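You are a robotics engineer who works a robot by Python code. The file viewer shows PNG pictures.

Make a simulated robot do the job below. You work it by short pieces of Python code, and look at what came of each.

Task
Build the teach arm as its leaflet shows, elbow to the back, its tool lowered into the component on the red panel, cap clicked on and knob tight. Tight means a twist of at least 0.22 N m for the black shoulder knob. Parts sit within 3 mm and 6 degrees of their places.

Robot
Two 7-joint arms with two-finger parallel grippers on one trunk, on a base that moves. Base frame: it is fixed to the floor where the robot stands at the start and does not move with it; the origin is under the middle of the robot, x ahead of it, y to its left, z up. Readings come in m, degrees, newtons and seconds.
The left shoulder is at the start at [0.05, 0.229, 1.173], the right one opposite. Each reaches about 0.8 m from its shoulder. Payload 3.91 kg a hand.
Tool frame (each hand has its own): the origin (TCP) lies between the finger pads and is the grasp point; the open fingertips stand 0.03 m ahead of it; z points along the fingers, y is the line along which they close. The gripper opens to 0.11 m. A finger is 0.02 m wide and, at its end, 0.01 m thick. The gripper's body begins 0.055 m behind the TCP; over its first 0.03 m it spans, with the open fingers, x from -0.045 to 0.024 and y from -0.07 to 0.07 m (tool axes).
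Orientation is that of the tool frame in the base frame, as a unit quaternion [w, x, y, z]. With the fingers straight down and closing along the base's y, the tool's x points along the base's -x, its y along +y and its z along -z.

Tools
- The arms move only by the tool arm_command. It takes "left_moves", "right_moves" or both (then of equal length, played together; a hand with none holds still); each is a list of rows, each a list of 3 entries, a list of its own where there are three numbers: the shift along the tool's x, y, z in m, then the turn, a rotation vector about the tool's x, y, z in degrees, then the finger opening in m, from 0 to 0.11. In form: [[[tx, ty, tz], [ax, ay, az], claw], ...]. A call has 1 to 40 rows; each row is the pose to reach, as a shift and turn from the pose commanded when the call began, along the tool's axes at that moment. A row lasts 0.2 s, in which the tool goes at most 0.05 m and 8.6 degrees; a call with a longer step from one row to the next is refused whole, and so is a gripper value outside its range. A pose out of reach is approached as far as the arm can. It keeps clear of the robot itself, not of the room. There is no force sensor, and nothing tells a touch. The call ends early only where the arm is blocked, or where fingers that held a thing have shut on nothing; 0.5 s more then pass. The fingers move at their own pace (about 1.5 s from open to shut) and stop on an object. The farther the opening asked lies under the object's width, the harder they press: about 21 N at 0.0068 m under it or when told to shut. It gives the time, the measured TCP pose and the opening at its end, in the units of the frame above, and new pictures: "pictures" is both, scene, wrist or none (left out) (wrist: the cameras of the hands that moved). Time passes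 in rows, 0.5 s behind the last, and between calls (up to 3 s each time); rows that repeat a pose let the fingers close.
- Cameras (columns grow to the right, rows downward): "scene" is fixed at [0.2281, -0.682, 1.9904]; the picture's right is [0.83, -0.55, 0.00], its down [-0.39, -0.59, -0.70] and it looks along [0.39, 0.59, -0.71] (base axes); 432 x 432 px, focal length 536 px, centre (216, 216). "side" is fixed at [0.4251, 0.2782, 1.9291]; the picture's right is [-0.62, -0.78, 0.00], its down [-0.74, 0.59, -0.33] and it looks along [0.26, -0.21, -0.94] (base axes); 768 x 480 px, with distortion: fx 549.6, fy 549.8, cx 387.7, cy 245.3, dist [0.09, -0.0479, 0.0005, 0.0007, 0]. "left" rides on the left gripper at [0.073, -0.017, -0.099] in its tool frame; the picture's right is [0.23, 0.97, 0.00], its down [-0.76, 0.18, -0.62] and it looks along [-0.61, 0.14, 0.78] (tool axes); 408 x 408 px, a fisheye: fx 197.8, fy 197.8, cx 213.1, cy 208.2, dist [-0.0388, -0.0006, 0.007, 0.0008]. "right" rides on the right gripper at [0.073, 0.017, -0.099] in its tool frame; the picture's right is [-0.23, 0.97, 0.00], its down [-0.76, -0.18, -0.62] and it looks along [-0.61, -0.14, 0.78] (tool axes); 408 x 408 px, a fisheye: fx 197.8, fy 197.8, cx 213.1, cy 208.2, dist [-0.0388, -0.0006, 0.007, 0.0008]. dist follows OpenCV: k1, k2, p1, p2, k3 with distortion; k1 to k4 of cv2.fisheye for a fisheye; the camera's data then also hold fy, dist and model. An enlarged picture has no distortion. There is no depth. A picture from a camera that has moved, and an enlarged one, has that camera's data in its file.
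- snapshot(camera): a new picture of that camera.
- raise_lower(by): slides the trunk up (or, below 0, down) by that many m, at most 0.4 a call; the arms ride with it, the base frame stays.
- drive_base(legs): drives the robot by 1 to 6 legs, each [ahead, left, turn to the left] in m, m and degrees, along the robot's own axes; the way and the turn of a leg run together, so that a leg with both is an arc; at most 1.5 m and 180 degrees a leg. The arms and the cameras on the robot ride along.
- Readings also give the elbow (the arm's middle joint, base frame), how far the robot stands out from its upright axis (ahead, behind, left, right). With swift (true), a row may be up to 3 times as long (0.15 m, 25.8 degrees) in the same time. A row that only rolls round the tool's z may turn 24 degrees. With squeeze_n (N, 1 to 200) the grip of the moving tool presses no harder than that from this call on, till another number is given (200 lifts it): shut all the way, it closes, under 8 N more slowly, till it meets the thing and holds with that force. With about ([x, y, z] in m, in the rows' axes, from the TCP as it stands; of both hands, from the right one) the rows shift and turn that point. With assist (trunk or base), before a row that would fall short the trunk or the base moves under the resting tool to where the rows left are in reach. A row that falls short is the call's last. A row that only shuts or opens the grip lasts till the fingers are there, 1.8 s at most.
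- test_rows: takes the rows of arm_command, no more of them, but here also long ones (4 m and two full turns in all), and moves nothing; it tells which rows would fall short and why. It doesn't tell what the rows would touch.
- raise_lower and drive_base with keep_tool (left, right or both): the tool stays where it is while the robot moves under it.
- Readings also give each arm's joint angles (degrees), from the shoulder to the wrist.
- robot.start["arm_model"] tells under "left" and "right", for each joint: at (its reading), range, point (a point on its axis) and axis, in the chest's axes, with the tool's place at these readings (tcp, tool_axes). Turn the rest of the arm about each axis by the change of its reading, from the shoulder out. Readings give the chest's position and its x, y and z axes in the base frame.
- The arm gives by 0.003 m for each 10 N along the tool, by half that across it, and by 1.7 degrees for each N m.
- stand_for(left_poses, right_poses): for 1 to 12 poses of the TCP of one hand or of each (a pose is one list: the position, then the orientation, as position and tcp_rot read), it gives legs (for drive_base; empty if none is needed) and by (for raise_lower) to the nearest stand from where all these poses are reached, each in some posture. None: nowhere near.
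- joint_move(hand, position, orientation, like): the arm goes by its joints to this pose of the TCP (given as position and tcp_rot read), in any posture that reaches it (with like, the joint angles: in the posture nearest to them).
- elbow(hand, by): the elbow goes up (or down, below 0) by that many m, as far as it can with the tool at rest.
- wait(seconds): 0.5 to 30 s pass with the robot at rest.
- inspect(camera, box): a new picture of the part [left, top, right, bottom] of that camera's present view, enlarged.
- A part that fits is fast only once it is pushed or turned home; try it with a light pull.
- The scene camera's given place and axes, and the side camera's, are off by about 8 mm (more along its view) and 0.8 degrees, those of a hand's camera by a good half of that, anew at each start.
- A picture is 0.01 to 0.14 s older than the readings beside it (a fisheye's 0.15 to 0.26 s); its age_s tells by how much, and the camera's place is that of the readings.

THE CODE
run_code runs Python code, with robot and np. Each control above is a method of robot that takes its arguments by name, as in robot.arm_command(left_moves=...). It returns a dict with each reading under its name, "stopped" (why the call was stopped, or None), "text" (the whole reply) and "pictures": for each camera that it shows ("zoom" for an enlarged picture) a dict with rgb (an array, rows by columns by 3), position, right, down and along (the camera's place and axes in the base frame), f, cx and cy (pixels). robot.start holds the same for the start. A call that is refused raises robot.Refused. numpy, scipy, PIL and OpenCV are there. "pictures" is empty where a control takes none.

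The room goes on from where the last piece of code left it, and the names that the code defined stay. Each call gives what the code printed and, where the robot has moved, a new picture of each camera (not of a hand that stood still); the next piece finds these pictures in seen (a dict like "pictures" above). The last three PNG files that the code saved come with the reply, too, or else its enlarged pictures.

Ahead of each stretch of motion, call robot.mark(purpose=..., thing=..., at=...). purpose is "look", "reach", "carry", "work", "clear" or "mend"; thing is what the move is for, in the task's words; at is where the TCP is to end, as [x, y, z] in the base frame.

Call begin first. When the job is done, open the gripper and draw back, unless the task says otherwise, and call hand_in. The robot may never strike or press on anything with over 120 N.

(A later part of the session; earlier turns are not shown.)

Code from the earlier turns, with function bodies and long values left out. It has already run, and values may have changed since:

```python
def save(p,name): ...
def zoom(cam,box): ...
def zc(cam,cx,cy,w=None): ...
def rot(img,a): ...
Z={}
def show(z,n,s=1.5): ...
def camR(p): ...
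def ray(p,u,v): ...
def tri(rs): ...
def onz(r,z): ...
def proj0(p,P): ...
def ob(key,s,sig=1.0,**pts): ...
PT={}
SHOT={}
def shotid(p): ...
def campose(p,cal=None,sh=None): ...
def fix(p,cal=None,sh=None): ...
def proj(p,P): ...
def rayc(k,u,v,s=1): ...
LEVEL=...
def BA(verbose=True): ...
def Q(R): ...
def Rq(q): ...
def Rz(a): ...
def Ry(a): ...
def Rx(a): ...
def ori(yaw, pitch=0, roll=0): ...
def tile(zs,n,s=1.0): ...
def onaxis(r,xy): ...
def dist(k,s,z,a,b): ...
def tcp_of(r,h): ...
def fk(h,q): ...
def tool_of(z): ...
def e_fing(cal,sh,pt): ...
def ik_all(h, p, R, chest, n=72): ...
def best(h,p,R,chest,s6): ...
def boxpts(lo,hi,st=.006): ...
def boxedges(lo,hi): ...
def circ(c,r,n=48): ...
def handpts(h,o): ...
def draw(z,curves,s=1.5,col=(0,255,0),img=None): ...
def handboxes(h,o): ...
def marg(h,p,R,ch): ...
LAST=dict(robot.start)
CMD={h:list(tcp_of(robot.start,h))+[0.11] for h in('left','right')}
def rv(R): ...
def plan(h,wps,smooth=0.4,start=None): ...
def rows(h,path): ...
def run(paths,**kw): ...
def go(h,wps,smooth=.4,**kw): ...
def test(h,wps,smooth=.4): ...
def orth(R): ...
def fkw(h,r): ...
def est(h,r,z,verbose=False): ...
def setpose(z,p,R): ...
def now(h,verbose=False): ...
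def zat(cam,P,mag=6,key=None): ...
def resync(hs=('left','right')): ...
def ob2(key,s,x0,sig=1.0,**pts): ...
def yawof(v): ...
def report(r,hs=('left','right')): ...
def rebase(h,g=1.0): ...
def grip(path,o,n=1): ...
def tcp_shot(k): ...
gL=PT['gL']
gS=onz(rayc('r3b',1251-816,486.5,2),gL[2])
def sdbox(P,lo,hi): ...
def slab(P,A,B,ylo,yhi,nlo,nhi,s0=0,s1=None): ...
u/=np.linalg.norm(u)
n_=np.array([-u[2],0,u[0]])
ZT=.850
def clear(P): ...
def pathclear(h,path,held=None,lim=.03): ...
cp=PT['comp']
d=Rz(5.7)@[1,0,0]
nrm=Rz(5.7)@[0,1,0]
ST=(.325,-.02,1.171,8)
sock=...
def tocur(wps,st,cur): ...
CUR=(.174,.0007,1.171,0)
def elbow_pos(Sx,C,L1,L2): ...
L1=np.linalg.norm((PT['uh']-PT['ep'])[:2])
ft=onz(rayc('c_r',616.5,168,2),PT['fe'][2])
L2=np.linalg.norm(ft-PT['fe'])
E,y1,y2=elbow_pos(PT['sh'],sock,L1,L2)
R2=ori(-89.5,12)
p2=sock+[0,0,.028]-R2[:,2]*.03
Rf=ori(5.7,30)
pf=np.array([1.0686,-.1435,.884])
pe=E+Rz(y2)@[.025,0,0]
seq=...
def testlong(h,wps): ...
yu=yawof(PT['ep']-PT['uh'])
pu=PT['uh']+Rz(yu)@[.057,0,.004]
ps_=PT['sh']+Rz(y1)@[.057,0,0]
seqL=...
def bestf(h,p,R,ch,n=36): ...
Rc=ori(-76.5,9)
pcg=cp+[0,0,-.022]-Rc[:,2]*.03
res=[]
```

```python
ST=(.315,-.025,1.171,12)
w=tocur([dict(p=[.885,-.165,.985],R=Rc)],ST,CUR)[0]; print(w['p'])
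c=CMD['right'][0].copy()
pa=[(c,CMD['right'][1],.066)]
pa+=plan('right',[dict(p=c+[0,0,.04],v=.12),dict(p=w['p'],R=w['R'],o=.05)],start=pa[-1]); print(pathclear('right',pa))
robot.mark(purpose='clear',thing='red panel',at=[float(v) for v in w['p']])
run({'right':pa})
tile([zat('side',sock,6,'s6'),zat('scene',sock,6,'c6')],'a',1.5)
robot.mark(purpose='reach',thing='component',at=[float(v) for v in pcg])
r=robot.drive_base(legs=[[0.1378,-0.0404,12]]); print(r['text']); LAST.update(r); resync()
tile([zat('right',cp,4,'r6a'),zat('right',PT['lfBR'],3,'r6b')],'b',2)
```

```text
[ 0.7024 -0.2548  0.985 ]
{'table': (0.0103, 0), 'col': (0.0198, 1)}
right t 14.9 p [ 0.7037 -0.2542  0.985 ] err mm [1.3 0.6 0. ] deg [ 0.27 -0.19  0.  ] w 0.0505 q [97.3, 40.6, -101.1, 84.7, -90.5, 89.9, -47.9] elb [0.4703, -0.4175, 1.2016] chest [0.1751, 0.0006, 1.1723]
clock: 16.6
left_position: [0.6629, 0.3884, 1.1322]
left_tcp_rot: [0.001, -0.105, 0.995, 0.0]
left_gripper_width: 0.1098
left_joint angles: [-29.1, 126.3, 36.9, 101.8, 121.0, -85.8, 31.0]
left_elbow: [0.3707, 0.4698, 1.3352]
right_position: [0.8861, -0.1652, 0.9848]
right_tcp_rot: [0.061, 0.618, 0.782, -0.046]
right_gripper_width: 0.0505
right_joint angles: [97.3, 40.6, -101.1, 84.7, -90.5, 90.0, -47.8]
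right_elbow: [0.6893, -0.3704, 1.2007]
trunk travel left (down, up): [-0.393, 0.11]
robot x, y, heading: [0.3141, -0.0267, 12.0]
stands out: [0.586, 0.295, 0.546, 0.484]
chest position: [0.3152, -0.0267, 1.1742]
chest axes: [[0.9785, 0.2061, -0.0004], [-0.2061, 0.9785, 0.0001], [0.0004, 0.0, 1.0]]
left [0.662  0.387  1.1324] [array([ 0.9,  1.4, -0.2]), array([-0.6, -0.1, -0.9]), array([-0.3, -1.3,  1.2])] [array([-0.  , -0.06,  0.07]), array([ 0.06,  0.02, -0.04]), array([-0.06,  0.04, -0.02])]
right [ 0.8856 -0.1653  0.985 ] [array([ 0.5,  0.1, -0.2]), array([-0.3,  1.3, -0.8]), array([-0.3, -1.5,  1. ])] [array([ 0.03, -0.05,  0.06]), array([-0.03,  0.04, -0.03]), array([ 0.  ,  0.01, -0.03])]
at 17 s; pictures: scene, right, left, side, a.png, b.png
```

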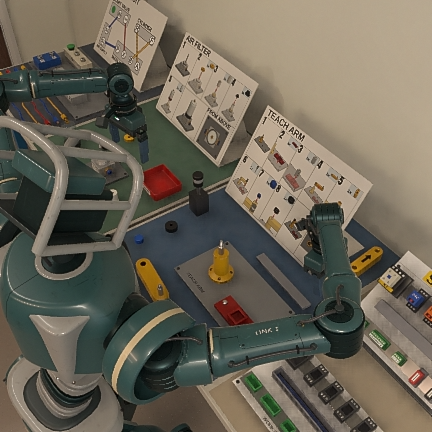

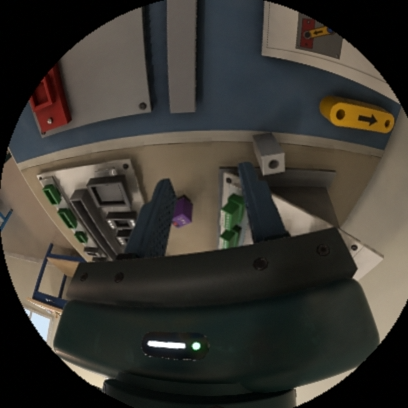

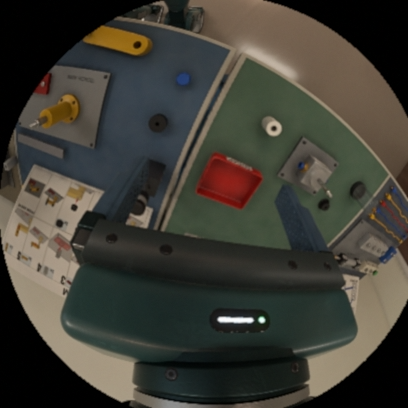

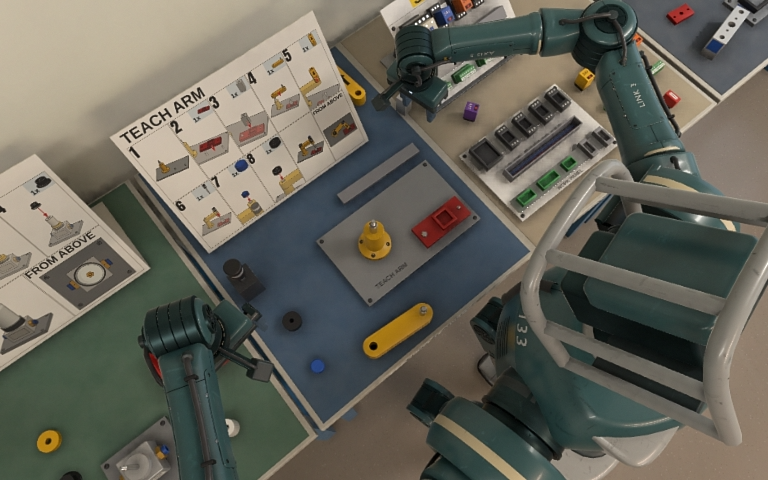

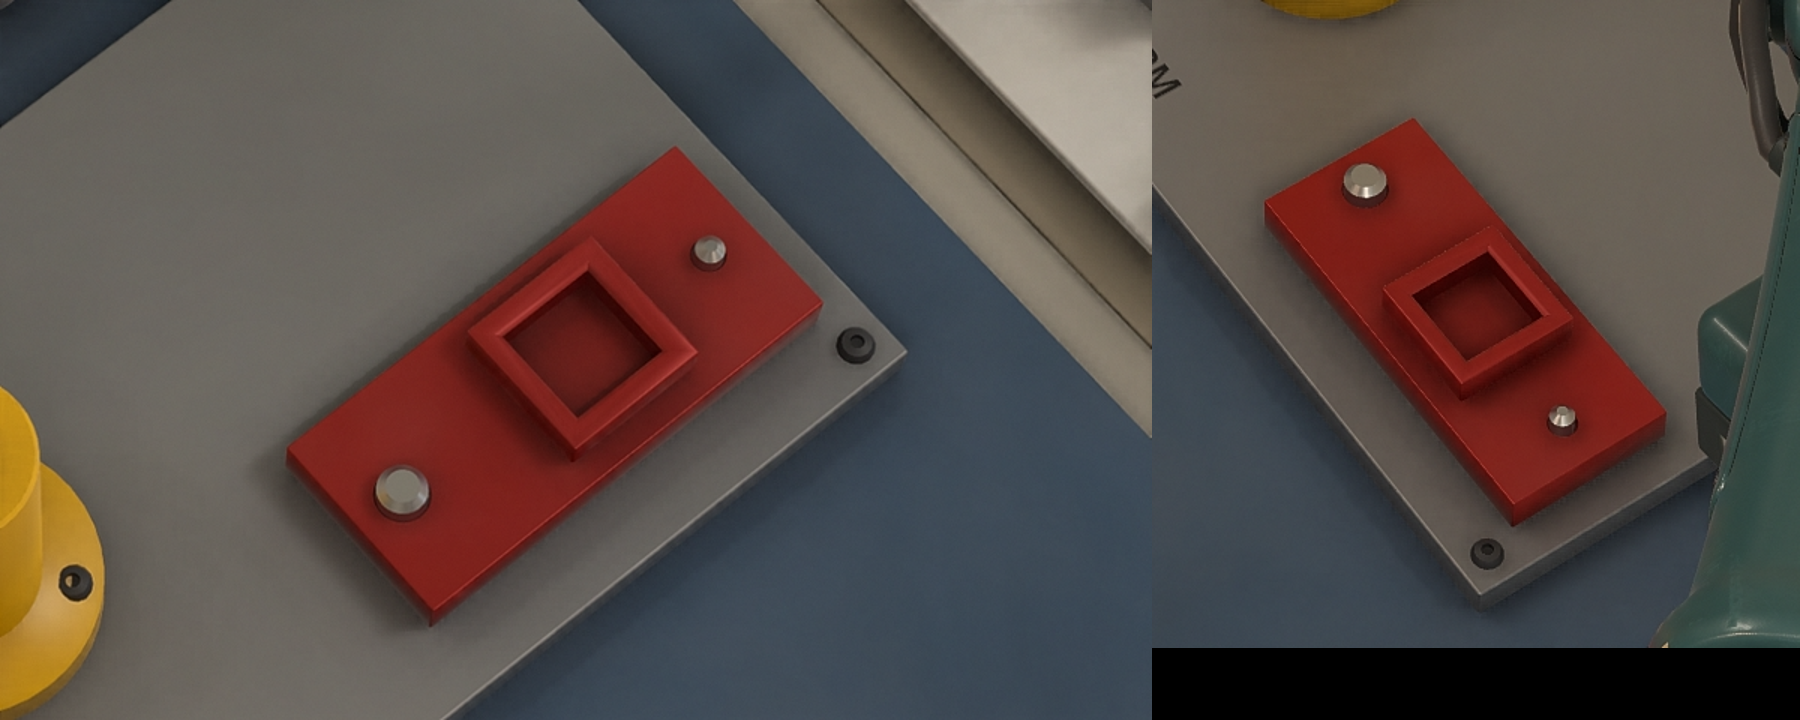

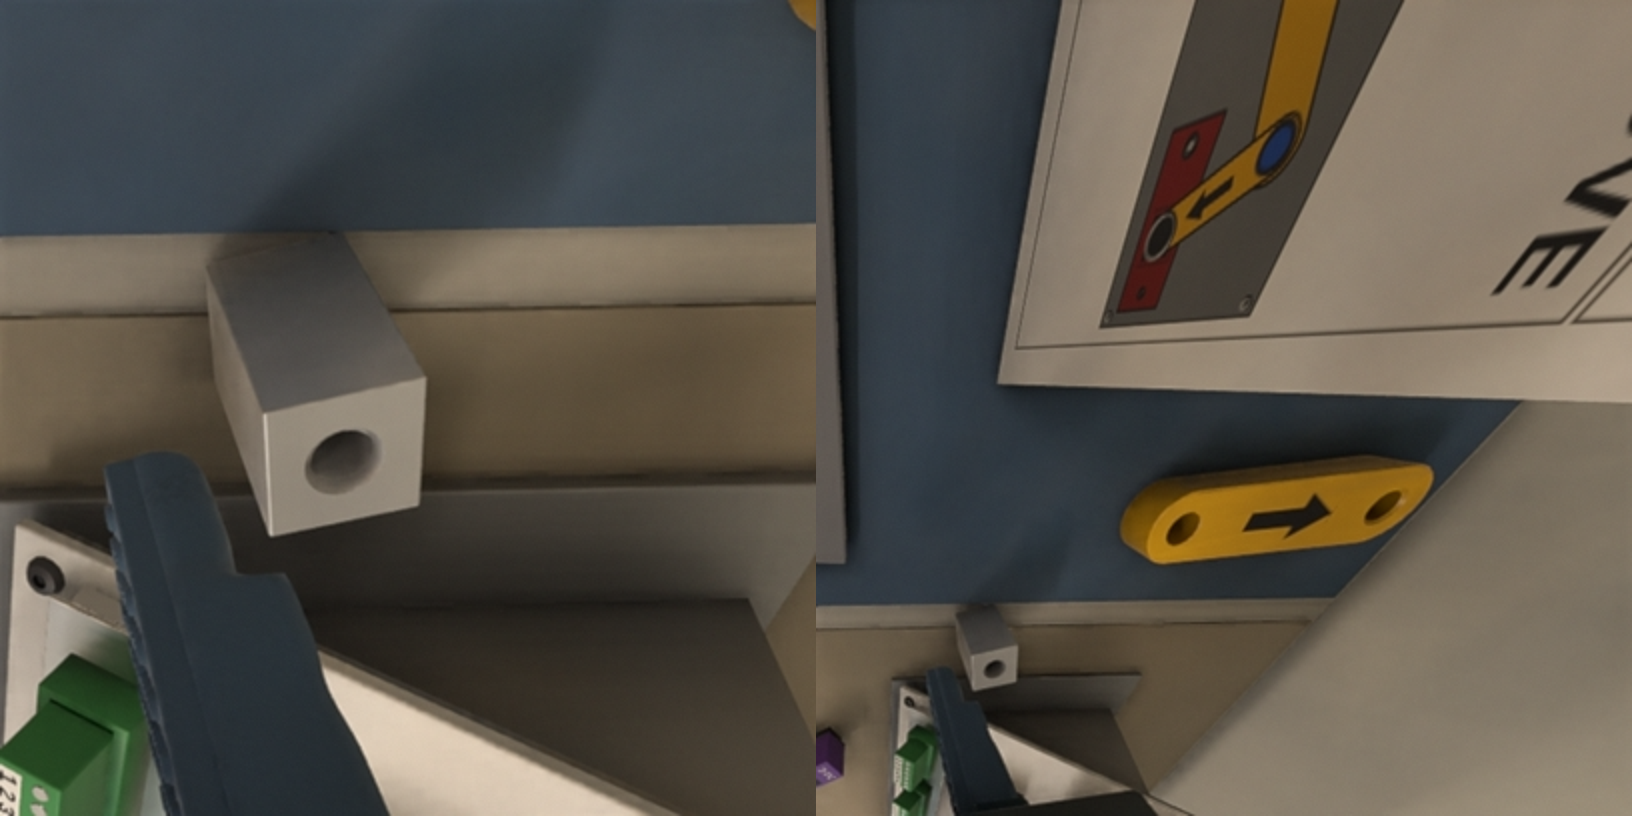

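```python
ob('s6',1.5,iL=(503,338),iB=(589,270),iR=(662,349),iF=(577,418),oL=(469,330),oB=(592,235),oR=(698,351),oF=(575,449))
ob2('c6',1.5,1152,iF=(1412,294),iL=(1487,251),iB=(1544,317),iR=(1466,361),oF=(1382,287),oL=(1494,224),oB=(1573,320),oR=(1462,386))
ob('r6a',2,cFL=(264,412),cBL=(426,377),cBR=(419,504),cFR=(271,537),comp=(344,462),rs1=(43,577))
ob2('r6b',2,816,fe=(1184,529),ft=(1386,507),lfBR=(997,384))
ob('c_r',2,ft=(616.5,168))
LEVEL+=[['iL','iB','iR','iF'],['oL','oB','oR','oF'],['fe','ft']]
ps=BA(); print(SHOT[shotid(Z['r6a'])]*1e3)
for n in ['lfBR','lfTR','rkB','rkT','k7','comp','fe','ft','cFL','cBL','cFR','cBR','iL','iB','iR','iF','oL']: print(n,PT[n])
cy=np.mean([yawof(PT['cBL']-PT['cFL']),yawof(PT['cBR']-PT['cFR']),yawof(PT['cFR']-PT['cFL'])+90,yawof(PT['cBR']-PT['cBL'])+90]); print(cy)
print('bottom',onaxis(rayc('r6a',206,267,2),PT['cFL']),onz(rayc('r6a',206,267,2),.8495),onz(rayc('s_comp',768,503,1.5),.8495))
sock=np.mean([PT[k] for k in('iL','iB','iR','iF','oL','oB','oR','oF')],0); sock[2]=.8702; print(sock)
cp=np.mean([PT[k] for k in('cFL','cBL','cFR','cBR')],0)
Rc=ori(cy-90,9); pcg=cp+[0,0,-.022]-Rc[:,2]*.03
wps=[dict(p=pcg+[-.012,.004,.05],R=Rc,v=.12),dict(p=pcg+[0,0,.034],v=.06)]
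print(pathclear('right',plan('right',wps+[dict(p=pcg)]))); test('right',wps+[dict(p=pcg)])
```

```text
cost 68.39025824652339 567 outl [('l1b', 'sh', array([-2.1,  2. ])), ('r1c', 'ep', array([2.2, 1.9]))]
scene [ 2.6 -4.8 -8.9] [ 0.02 -0.05  0.08] +- [2.4 2.6 1.6] [0.11 0.1  0.08]
side [-0.5  2.6 -5.2] [ 0.05 -0.12  0.06] +- [2.8 2.1 1.2] [0.11 0.14 0.08]
left [-2.4 -0.1 -7.4] [-0.25 -0.15  0.05] +- [0.5 0.5 0.7] [0.13 0.1  0.09]
right [ 4.7 -2.6  1.4] [-0.12  0.25 -0.14] +- [0.4 0.4 0.5] [0.1  0.09 0.09]
[-0.5237 -0.0175 -0.2093  0.1185  0.614  -0.2298]
lfBR [ 0.9447 -0.0784  0.8522]
lfTR [ 1.0934 -0.0758  1.114 ]
rkB [ 0.9109 -0.2298  0.8633]
rkT [ 1.0891 -0.2276  1.0137]
k7 [ 0.9735 -0.2687  1.0365]
comp [ 0.9588 -0.1902  0.9006]
fe [ 1.0426 -0.126   0.8773]
ft [ 1.137  -0.1167  0.8774]
cFL [ 0.944  -0.1813  0.9001]
cBL [ 0.9679 -0.1752  0.9004]
cFR [ 0.9497 -0.2053  0.9005]
cBR [ 0.9738 -0.1989  0.9008]
iL [ 0.7034 -0.0668  0.8794]
iB [ 0.704  -0.0933  0.8794]
iR [ 0.6782 -0.0933  0.8795]
iF [ 0.6778 -0.0671  0.8794]
oL [ 0.7096 -0.0614  0.8806]
14.079531532925945
bottom [ 0.9438 -0.1814  0.8504] [ 0.9441 -0.1818  0.8495] [ 0.9441 -0.1815  0.8495]
[ 0.6909 -0.0802  0.8702]
{'rack': (0.0189, 7), 'k7': (0.019, 5), 'table': (0.0269, 7)}
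8 rows: every row is in reach
at 17 s; pictures: scene, side
```

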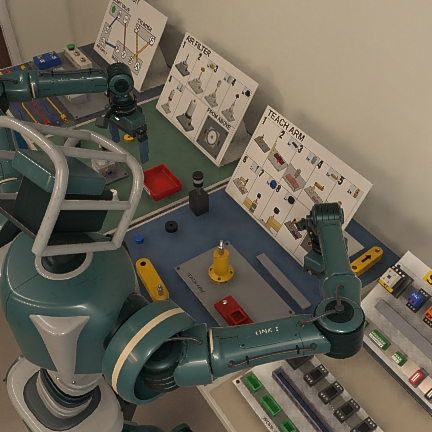

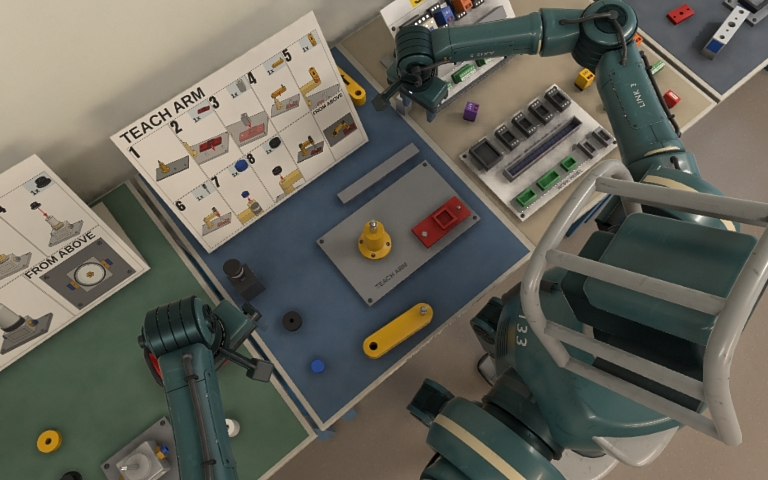

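```python
robot.mark(purpose='reach',thing='component',at=[float(v) for v in pcg])
go('right',wps)
def loop(ns): return np.array([PT[n] for n in ns+ns[:1]])
a=zat('right',cp,4,'r7a'); b=zat('right',PT['fe']+[.03,0,0],4,'r7b')
tile([draw(a,[loop(['cFL','cBL','cBR','cFR'])],2),draw(b,[circ(PT['fe'],.00725),circ(PT['ft'],.0078)],2)],'a')
```

```text
right t 18.3 p [ 0.9575 -0.1861  0.9421] err mm [-0.2 -0.5  0.1] deg [ 0.27  0.05 -0.16] w 0.0505 q [91.0, 32.6, -101.4, 60.6, -91.8, 84.8, -63.6] elb [0.7096, -0.3328, 1.176] chest [0.3154, -0.0267, 1.1742]
at 18 s; pictures: scene, right, side, a.png
```

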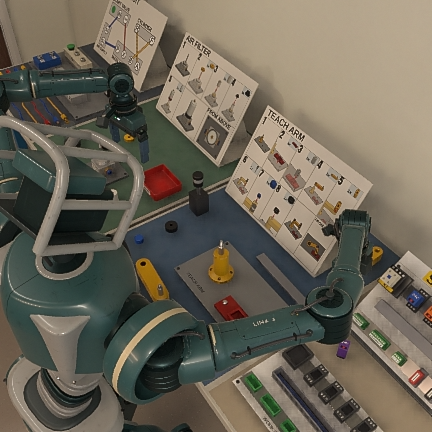

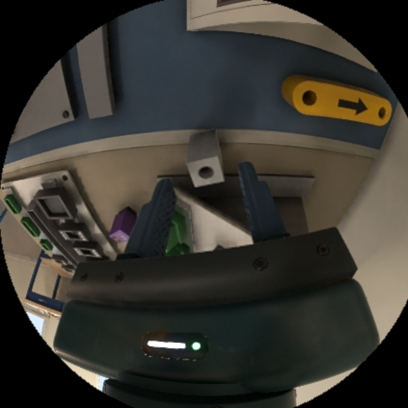

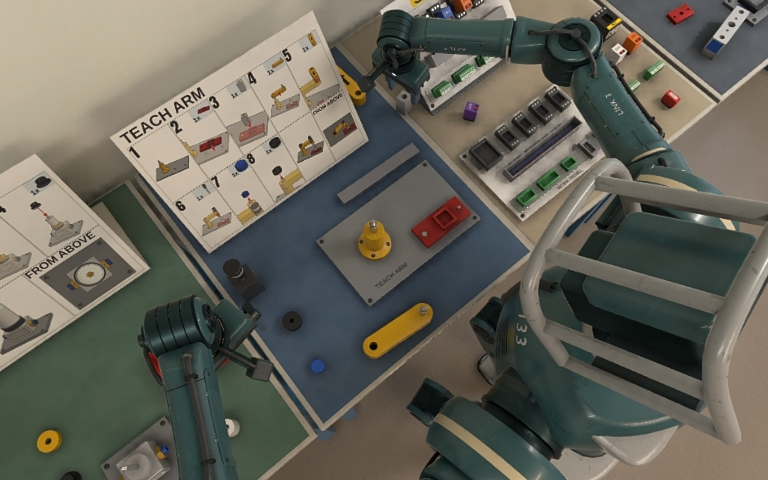

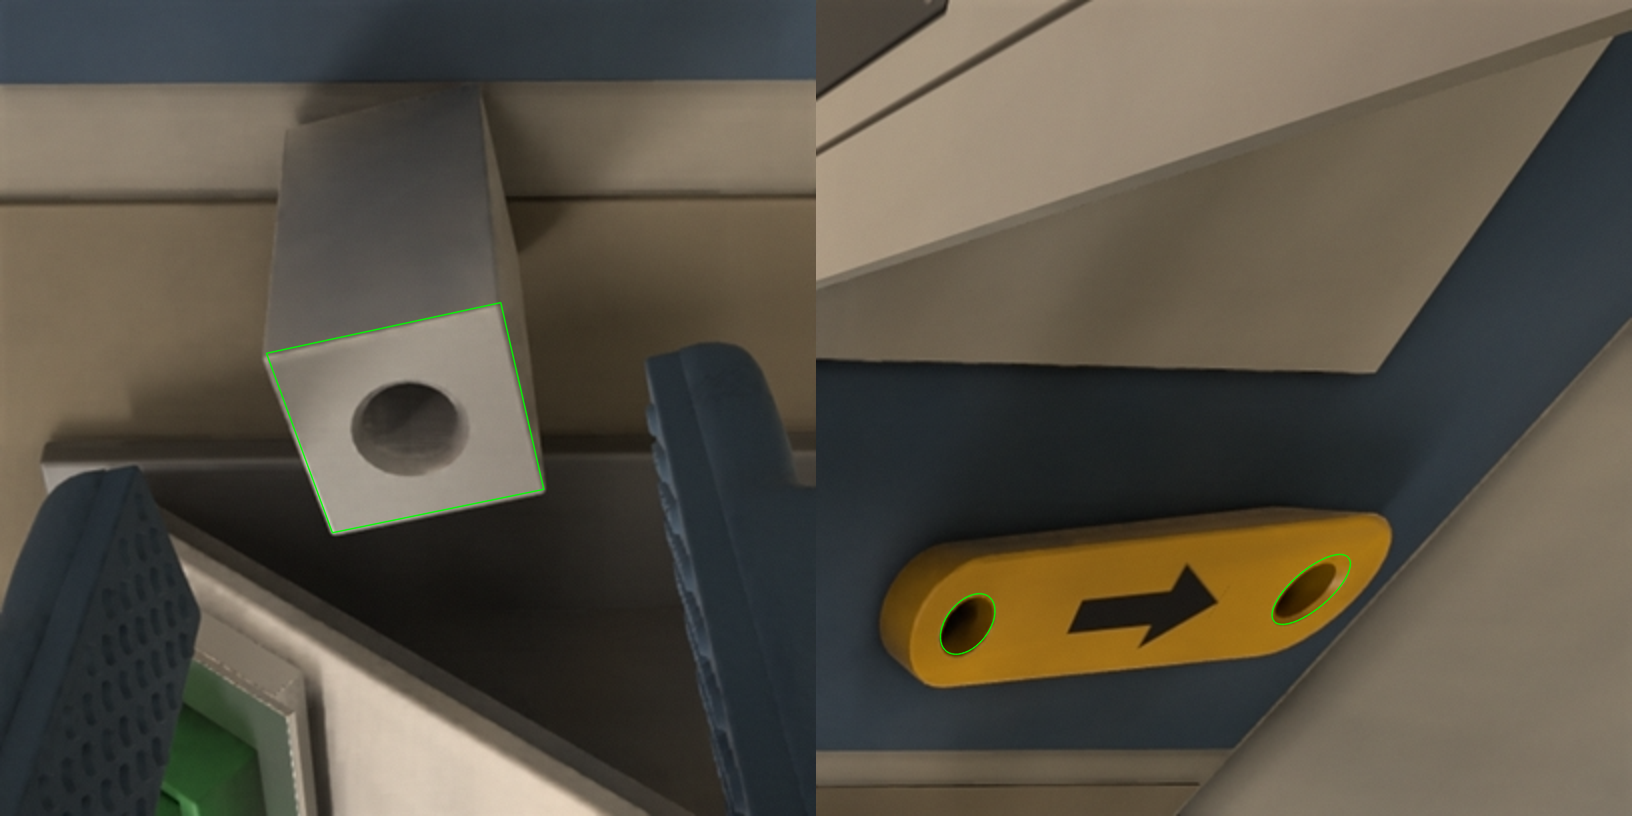

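```python
ob('r7a',2,cFL=(265,355),cBL=(500,304),cBR=(546,491),cFR=(332,536))
ob2('r7b',2,816,fe=(968,624))
pa=plan('right',[dict(p=pcg+[.0001,.0003,0],v=.07)])
r=run({'right':grip(pa,.012,2)})
assert 0.02<r['right_gripper_width']<.027
zat('right',cp-[0,0,.015],3.5,'r8a')
p,R=now('right'); Rg=R.copy()
cb=cp-[0,0,.050]; hb=R.T@(cb-p)
sq=np.array([[1,1,0],[1,-1,0],[-1,-1,0],[-1,1,0],[1,1,0]])*.0125
compT=[((cb+sq@Rz(cy).T+[0,0,z])-p)@R for z in(0,.05)]
py=yawof(PT['pinS']-PT['pinL'])+90; Rt=Rz(py-cy)@R; pt=sock+[0,0,.016]-Rt@hb
CMD['right'][:2]=[p,R]
wps=[dict(p=p+[-.004,.002,.045],v=.12),dict(p=[.86,-.15,.975],v=.2),dict(p=pt+[.005,-.002,.022],R=Rt,v=.2),dict(p=pt,v=.05)]
print(pathclear('right',plan('right',wps)[2:],np.vstack(compT)))
robot.mark(purpose='carry',thing='component',at=[float(v) for v in pt-[0,0,.016]])
go('right',wps)
p,R=now('right'); a=zat('right',sock+[0,0,.03],3.5,'r9a')
p8,R8=tool_of(Z['r8a'])
tile([draw(Z['r8a'],[p8+c@R8.T for c in compT],2),draw(a,[p+c@R.T for c in compT]+[loop(['oL','oB','oR','oF']),circ(PT['pinL'],.004)],2)],'a')
cs=[p+c@R.T for c in compT]
tile([draw(zat('side',sock+[0,0,.02],6,'s9'),cs),draw(zat('scene',sock+[0,0,.02],6,'c9'),cs)],'b')
```

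```text
right t 20.5 p [ 0.9571 -0.1857  0.9078] err mm [-0.7 -0.3 -0.3] deg [ 0.18  0.06 -0.14] w 0.025 q [87.6, 31.7, -102.0, 59.1, -92.9, 81.4, -63.5] elb [0.7091, -0.3245, 1.1566] chest [0.3154, -0.0268, 1.1742]
{'rack': (0.0268, 0), 'k7': (0.0234, 0), 'col': (0.029, 11)}
right t 23.6 p [ 0.691  -0.0758  0.9427] err mm [ 0.8 -0.4 -0.9] deg [-0.07  0.08  0.24] w 0.025 q [93.6, 34.7, -102.5, 119.6, -91.6, 88.3, 5.9] elb [0.7011, -0.3415, 1.1868] chest [0.3155, -0.0267, 1.1743]
at 24 s; pictures: scene, right, side, a.png, b.png
```

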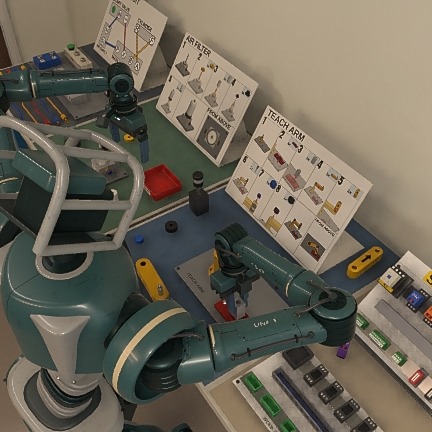

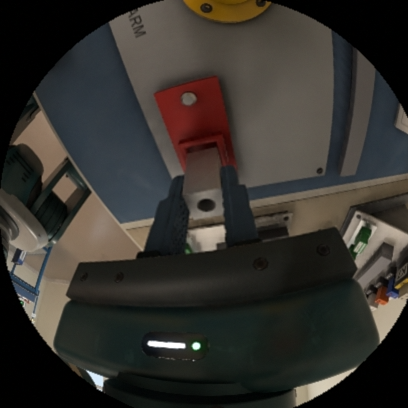

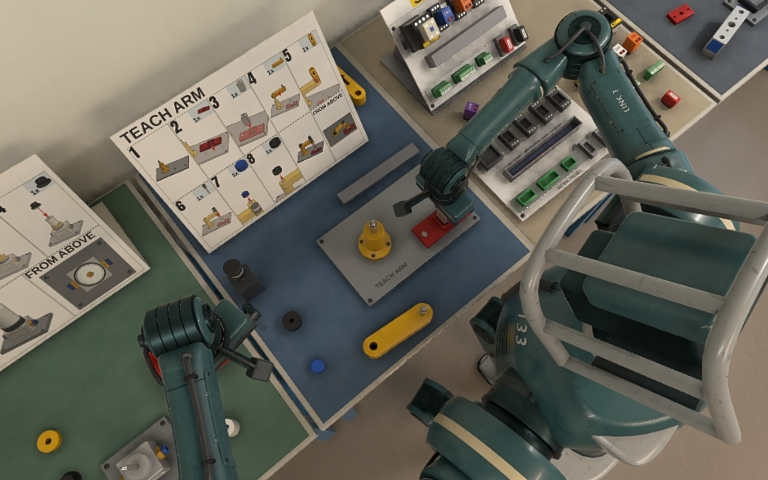

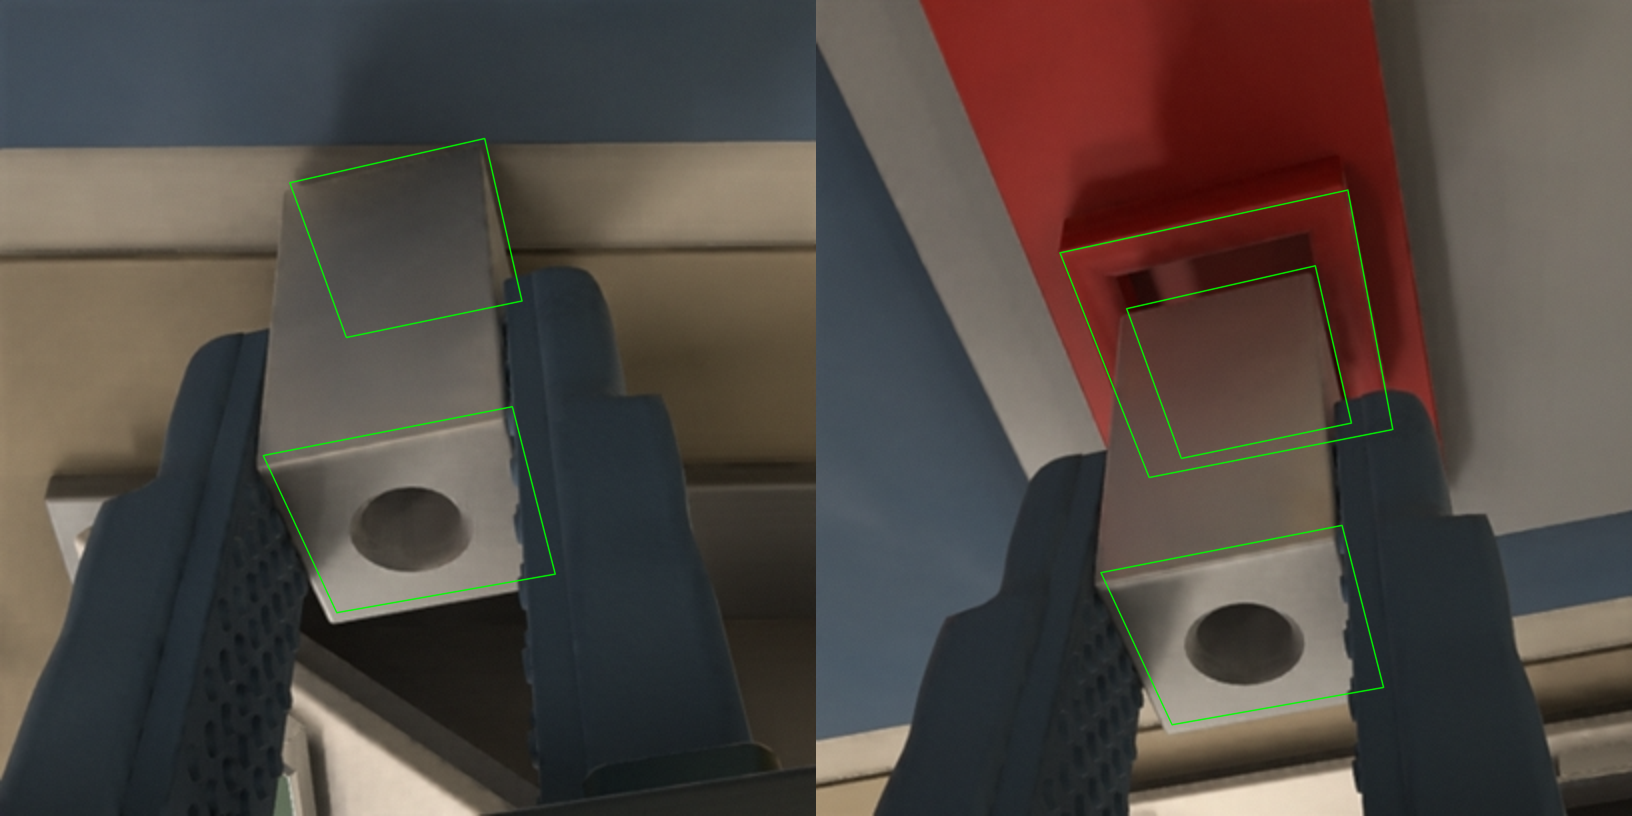

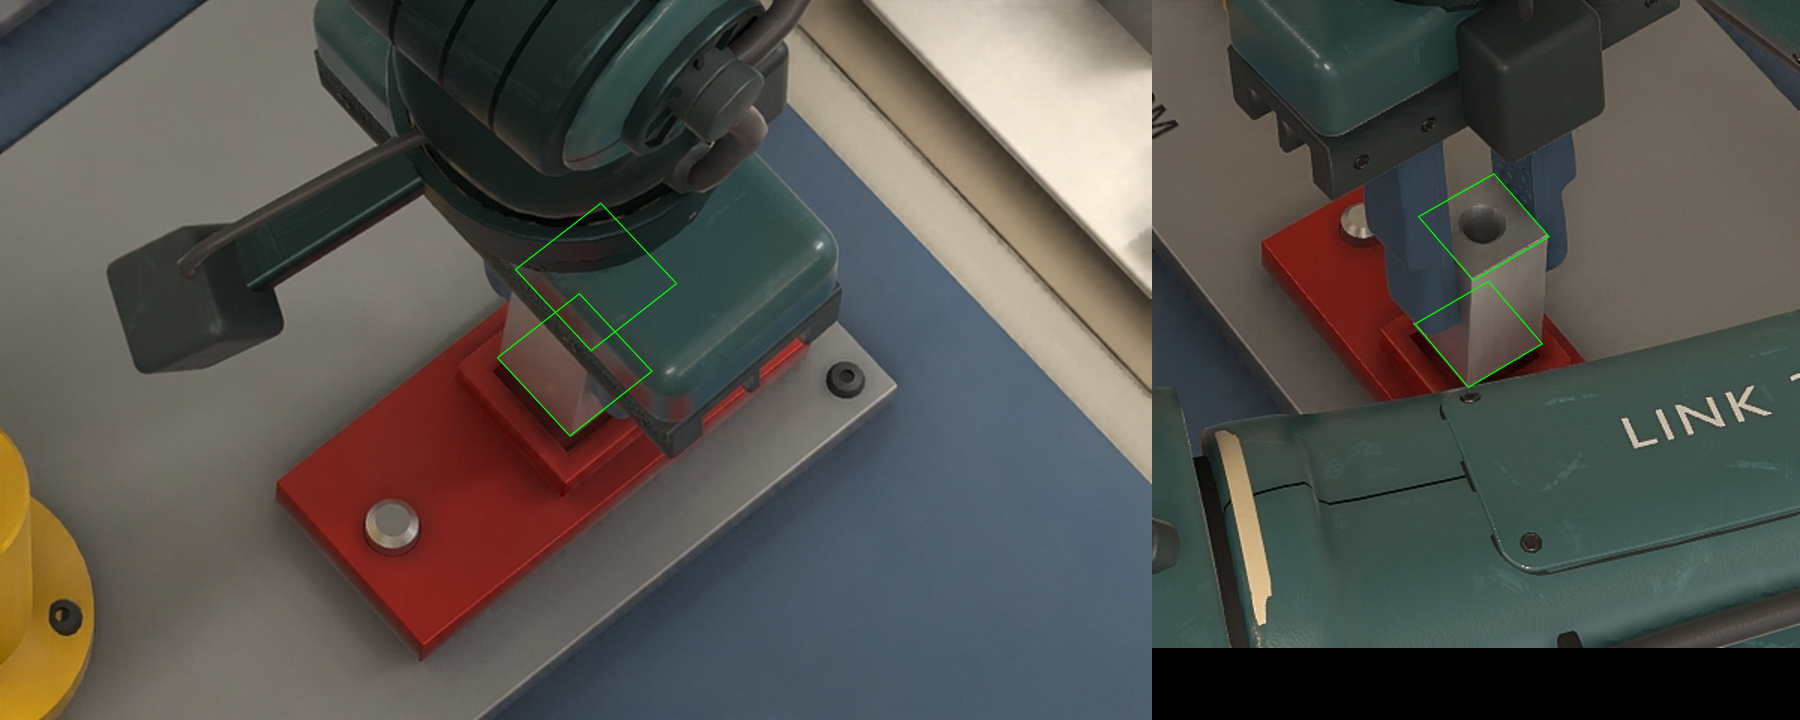

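```python
ob2('r9a',2,816,oF=(1059,252),oL=(1346,188),h9=(1245,643),h9FL=(1122,316),h9BL=(1313,274))
ob2('c9',1.5,1152,h9=(1482,224)); ob('s9',1.5,h9FL=(570,435),h9BL=(498,358))
ps=BA(False); print((PT['h9']-sock)*1e3,((PT['h9FL']+PT['h9BL'])/2-[0,.0125,0]-sock)*1e3)
off=((PT['h9']-sock)+((PT['h9FL']+PT['h9BL'])/2-[0,.0125,0]-sock))/2; off[2]=0
assert np.linalg.norm(off)<.002
c=CMD['right'][0].copy()
go('right',[dict(p=c-off+[0,0,-.003],t=.25),dict(p=c-off+[0,0,-.0178],v=.022)])
p,R=now('right'); a=zat('right',sock+[0,0,.025],3.5,'r10a')
cs=[sock+sq@Rz(py).T+[0,0,z] for z in(.05,)]
tile([draw(a,cs,2),draw(zat('scene',sock+[0,0,.02],6,'c10'),cs,2)],'a')
```

```text
[ 0.24   -0.141  66.6316] [ 0.1179  0.0024 17.3846]
right t 25.2 p [ 0.6906 -0.0756  0.9301] err mm [ 0.6 -0.2  4.3] deg [-0.1  -0.01  0.23] w 0.025 q [92.1, 34.4, -103.5, 119.0, -93.6, 87.2, 5.9] elb [0.7053, -0.3426, 1.1808] chest [0.3147, -0.0268, 1.1746]
at 25 s; pictures: scene, right, side, a.png
```

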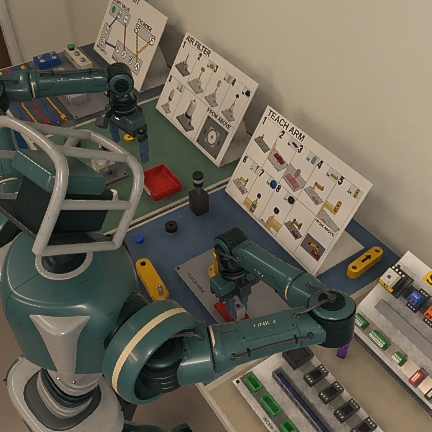

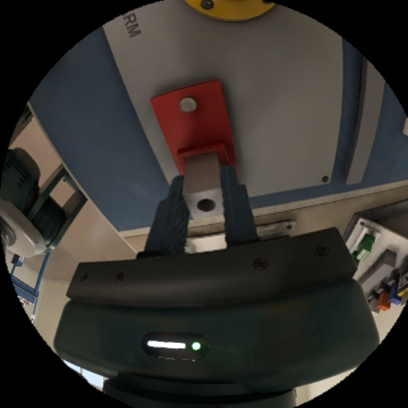

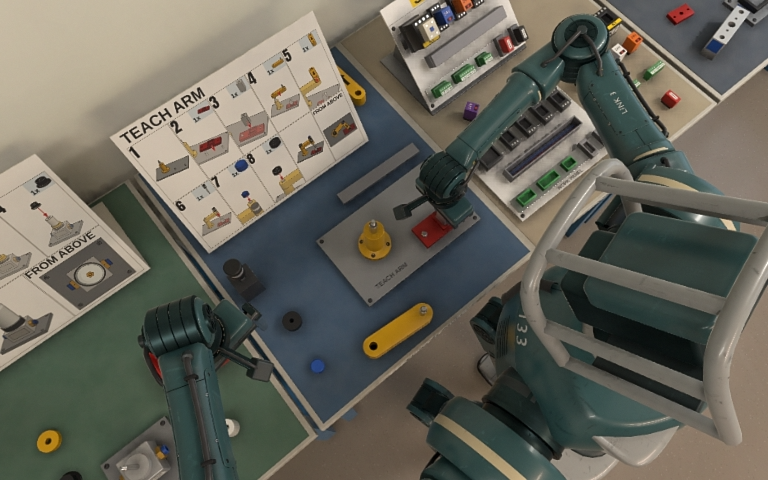

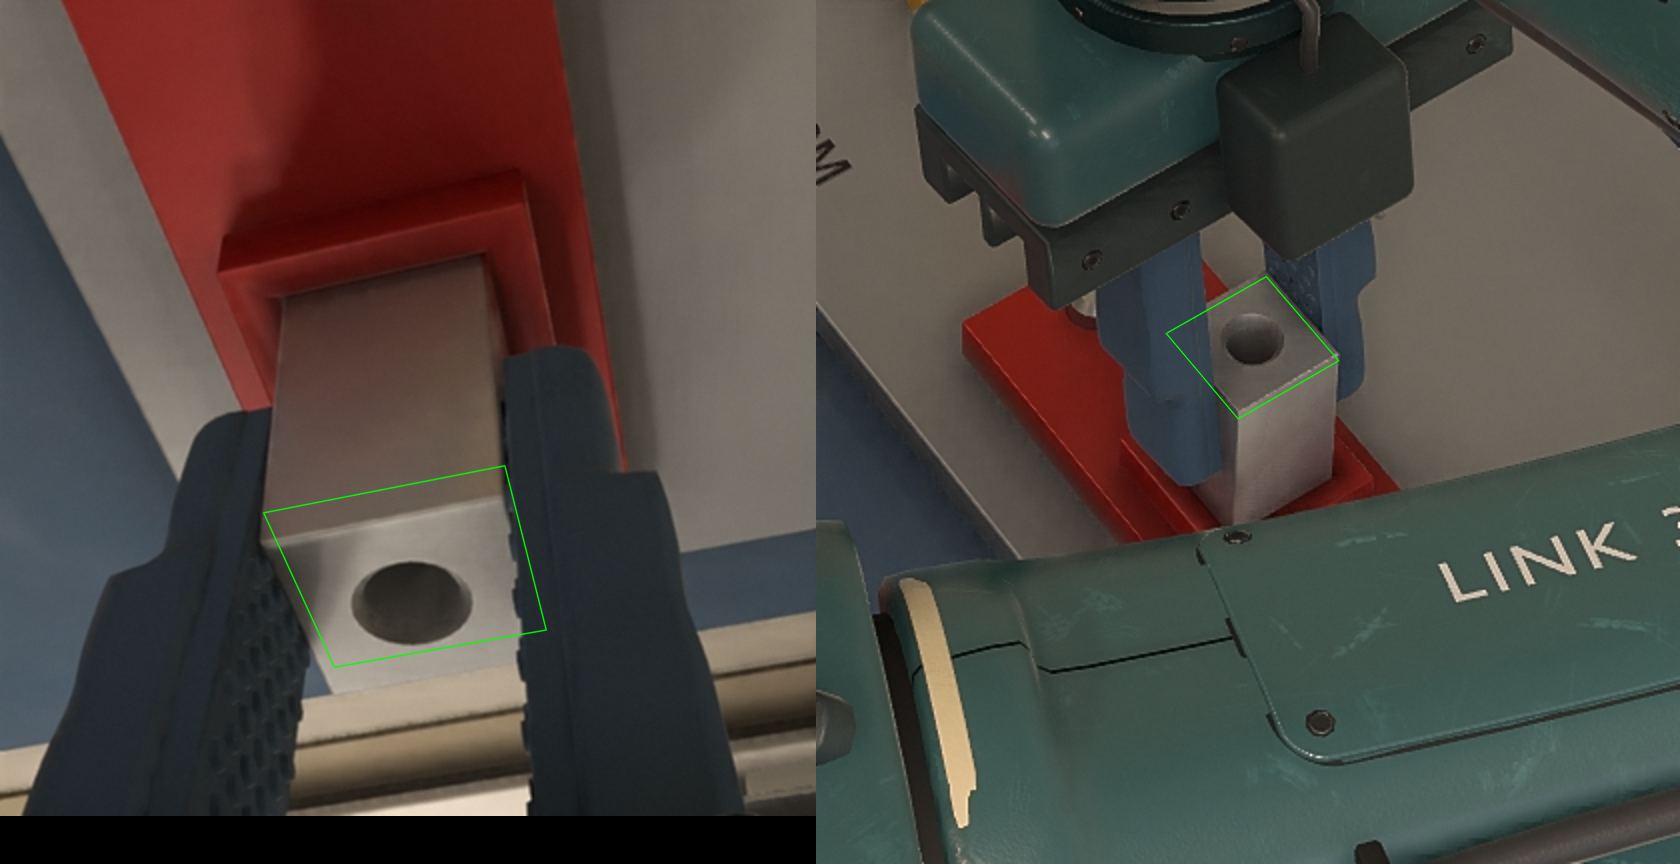

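```python
ob('r10a',2,oF=(217,272),oL=(522,205),h10=(412,603)); ob2('c10',2,816,h10=(1252,339))
ob('s6',1.5,uFL=(432,616),uFR=(823,302),uBR=(676,146),uBL=(287,451)); ob2('c6',1.5,1152,uFL=(1264,203),uFR=(1514,504),uBR=(1666,412),uBL=(1414,118))
ps=BA(False)
for n in['h10','oF','oL','uFL','uFR','uBR','uBL','plFR','kFR','pFR']: print(n,PT[n])
p,R=tcp_shot('r3a'); kc=PT['gL']+(gS-gL)/np.linalg.norm(gS-gL)*.054
for nm,xy,uvs in[('FR',kc+Rz(1)@[-.013,-.013,0],[(1098,390),(1099,345)]),('BR',kc+Rz(1)@[.013,-.013,0],[(1318,354)])]:
    print(nm,[onaxis(rayc('r3b',u-816,v,2),xy) for u,v in uvs],PT['gL'])
g=lambda z,b:(255*(z['rgb'][b[1]:b[3],b[0]:b[2]]/255.)**.55).astype(np.uint8)
tile([g(Z['r3b'],(60,40,300,240)),g(Z['c_panel'],(130,130,310,310))],'a',4)
```

```text
h10 [ 0.6908 -0.0802  0.9233]
oF [ 0.6718 -0.0613  0.8811]
oL [ 0.7093 -0.0612  0.8811]
uFL [ 0.664  -0.0131  0.87  ]
uFR [ 0.6659 -0.1331  0.8719]
uBR [ 0.7172 -0.1325  0.8719]
uBL [ 0.7156 -0.0127  0.8709]
plFR [ 0.647  -0.1449  0.8593]
kFR [ 0.5673 -0.0619  0.8707]
pFR [ 0.5614 -0.0962  0.8618]
FR [array([ 0.5737, -0.1122,  0.8695]), array([ 0.5733, -0.112 ,  0.8615])] [ 0.5851 -0.0448  0.8618]
BR [array([ 0.5993, -0.1115,  0.8699])] [ 0.5851 -0.0448  0.8618]
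at 25 s; pictures: a.png
```

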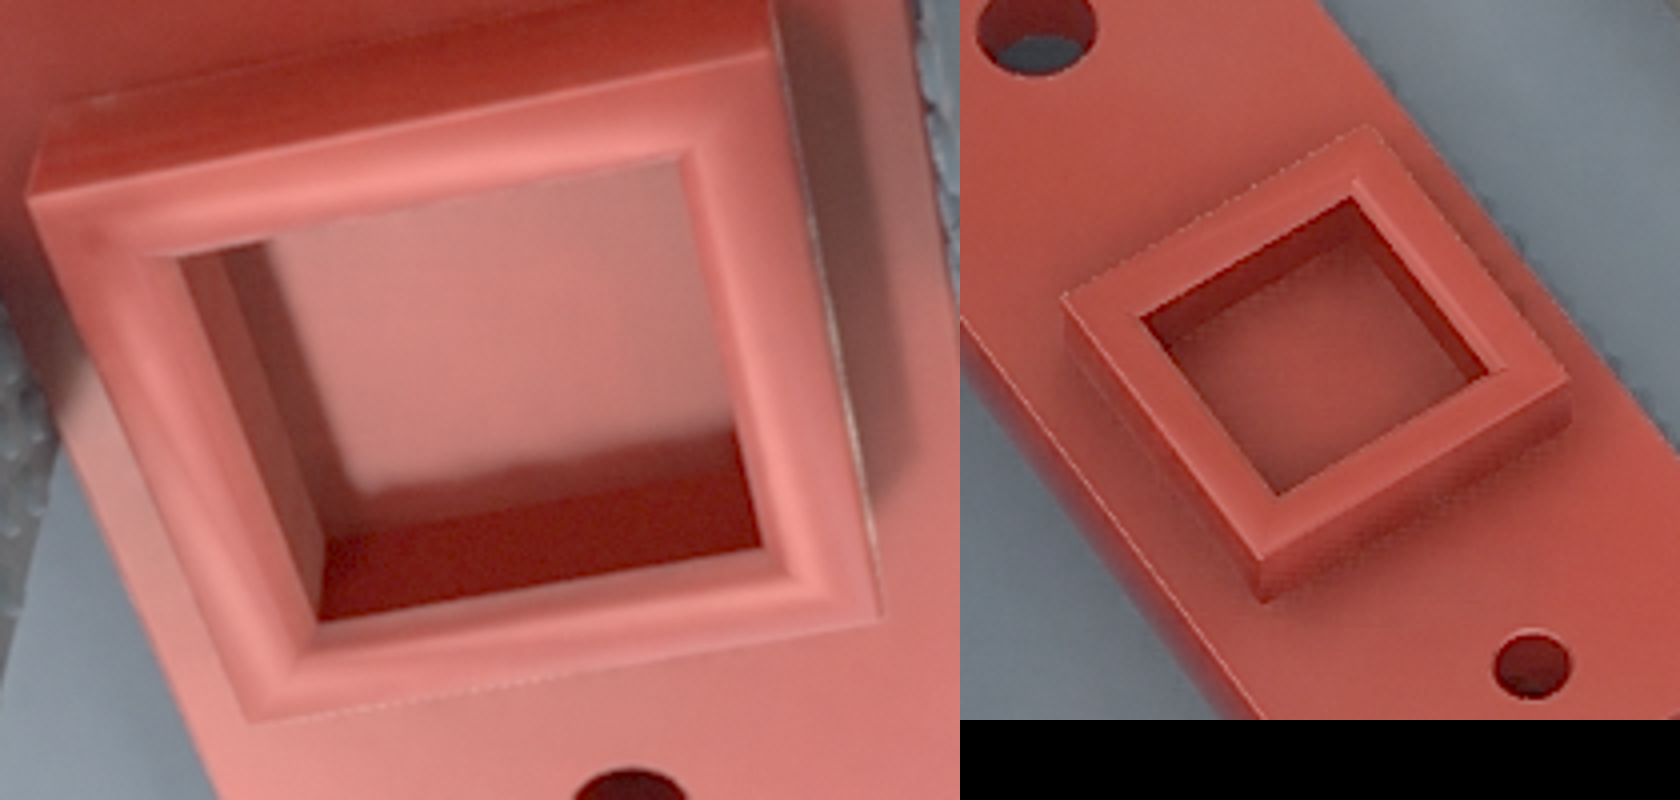

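```python
_clear0=clear; OBST={'comp':([.677,-.094,.85],[.705,-.066,.924]),'toolst':([.805,.293,.85],[.85,.338,.995])}
def clear(P):
    d=_clear0(P); d.update({k:float(sdbox(P,*v).min()) for k,v in OBST.items()}); return d
fy=yawof(PT['ft']-PT['fe']); Rf=ori(fy,30)
c,Rc0,_=CMD['right']; pa=[(c+[0,0,.004],Rc0,.012),(c+[0,0,.004],Rc0,.042)]
park=np.array([.965,-.158,.965])
pa+=plan('right',[dict(p=c+[0,0,.05],v=.12),dict(p=[.89,-.152,.985],R=Rf,o=.084),dict(p=park,v=.14)],start=pa[-1]); print(len(pa),pathclear('right',pa[4:]))
print(robot.test_rows(right_moves=rows('right',pa))['text'])
robot.mark(purpose='clear',thing='component',at=[float(v) for v in park])
run({'right':pa})
tile([zat('side',sock+[0,0,.02],6,'s11'),zat('scene',sock+[0,0,.02],6,'c11')],'a',1.5)
CH=(.3152,-.0267,1.1742,11.9)
yu=yawof(PT['ep']-PT['uh']); pu=PT['uh']+Rz(yu)@[.057,0,.006]; print(yu,pu)
for z in(.886,.96,1.0,1.05):
    print(z,[(round(t[0]),t[1].round(),t[2].round(2)) for t in ik_all('left',[*pu[:2],z],ori(yu),CH,36) if t[1][5]<0 and t[0]>5])
```

```text
21 {'leaf': (0.027, 16), 'rack': (0.021, 16), 'k7': (0.0242, 16), 'comp': (0.0153, 0)}
every row is in reach
right t 30.2 p [ 0.9651 -0.1573  0.9659] err mm [0.1 0.7 0.9] deg [ 0.01 -0.03  0.14] w 0.0844 q [97.3, 44.5, -109.0, 87.9, -110.1, 58.1, -121.6] elb [0.6827, -0.3931, 1.1998] chest [0.3154, -0.026, 1.1759]
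-94.63775090889268 [0.5698 0.1408 0.8859]
0.886 [(11, array([  55.,   39.,  -78.,  133.,   63., -100.,  -18.]), array([0.49, 0.43, 1.03])), (11, array([ 67.,  40., -89., 133.,  67., -92., -14.]), array([0.5 , 0.43, 1.07])), (11, array([  78.,   39., -101.,  133.,   71.,  -83.,  -10.]), array([0.52, 0.43, 1.12])), (11, array([  89.,   36., -112.,  133.,   74.,  -74.,   -7.]), array([0.54, 0.43, 1.16])), (11, array([  99.,   32., -122.,  133.,   76.,  -65.,   -5.]), array([0.55, 0.41, 1.21])), (11, array([ 107.,   27., -130.,  133.,   79.,  -56.,   -3.]), array([0.56, 0.39, 1.25])), (10, array([ 114.,   21., -137.,  133.,   81.,  -47.,   -1.]), array([0.57, 0.36, 1.28])), (7, array([  44.,   36.,  -67.,  133.,   58., -108.,  -22.]), array([0.47, 0.41, 0.99]))]
0.96 [(7, array([  68.,   38.,  -74.,  137.,   79., -104.,  -12.]), array([0.51, 0.43, 1.08])), (7, array([ 79.,  40., -85., 137.,  83., -95., -10.]), array([0.52, 0.44, 1.13])), (7, array([ 91.,  39., -97., 137.,  86., -85.,  -9.]), array([0.53, 0.44, 1.18])), (7, array([ 102.,   37., -108.,  137.,   89.,  -76.,   -9.]), array([0.53, 0.43, 1.22])), (7, array([ 113.,   34., -118.,  137.,   93.,  -66.,   -9.]), array([0.53, 0.41, 1.27])), (7, array([ 122.,   29., -127.,  137.,   97.,  -57.,  -10.]), array([0.53, 0.39, 1.31])), (7, array([ 130.,   23., -134.,  137.,  101.,  -48.,  -12.]), array([0.52, 0.36, 1.35])), (7, array([ 136.,   16., -140.,  137.,  107.,  -39.,  -15.]), array([0.52, 0.33, 1.38]))]
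1.0 [(7, array([  75.,   37.,  -71.,  137.,   88., -105.,   -9.]), array([0.53, 0.43, 1.11])), (7, array([ 86.,  39., -82., 137.,  92., -96.,  -9.]), array([0.53, 0.44, 1.16])), (7, array([ 98.,  40., -94., 137.,  95., -86., -10.]), array([0.52, 0.44, 1.21])), (7, array([ 109.,   38., -105.,  137.,   98.,  -77.,  -11.]), array([0.52, 0.43, 1.25])), (7, array([ 120.,   35., -116.,  137.,  102.,  -68.,  -13.]), array([0.51, 0.41, 1.3 ])), (7, array([ 130.,   30., -125.,  137.,  107.,  -59.,  -15.]), array([0.5 , 0.39, 1.34])), (7, array([ 138.,   25., -132.,  137.,  113.,  -50.,  -19.]), array([0.49, 0.36, 1.38])), (7, array([ 144.,   18., -139.,  137.,  120.,  -41.,  -25.]), array([0.48, 0.33, 1.41]))]
1.05 [(9, array([ 94.,  39., -79., 135., 102., -97.,  -9.]), array([0.53, 0.44, 1.2 ])), (9, array([106.,  40., -91., 135., 106., -88., -11.]), array([0.52, 0.44, 1.24])), (9, array([ 118.,   39., -102.,  135.,  110.,  -79.,  -14.]), array([0.5 , 0.43, 1.29])), (9, array([ 129.,   36., -113.,  135.,  114.,  -71.,  -18.]), array([0.49, 0.41, 1.33])), (9, array([ 139.,   32., -122.,  135.,  119.,  -62.,  -23.]), array([0.47, 0.39, 1.37])), (9, array([ 147.,   26., -131.,  135.,  126.,  -54.,  -28.]), array([0.45, 0.36, 1.41])), (9, array([ 154.,   20., -138.,  135.,  135.,  -47.,  -36.]), array([0.44, 0.33, 1.43])), (9, array([  83.,   36.,  -68.,  135.,   99., -106.,   -7.]), array([0.54, 0.43, 1.15]))]
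at 30 s; pictures: scene, right, side, a.png
```

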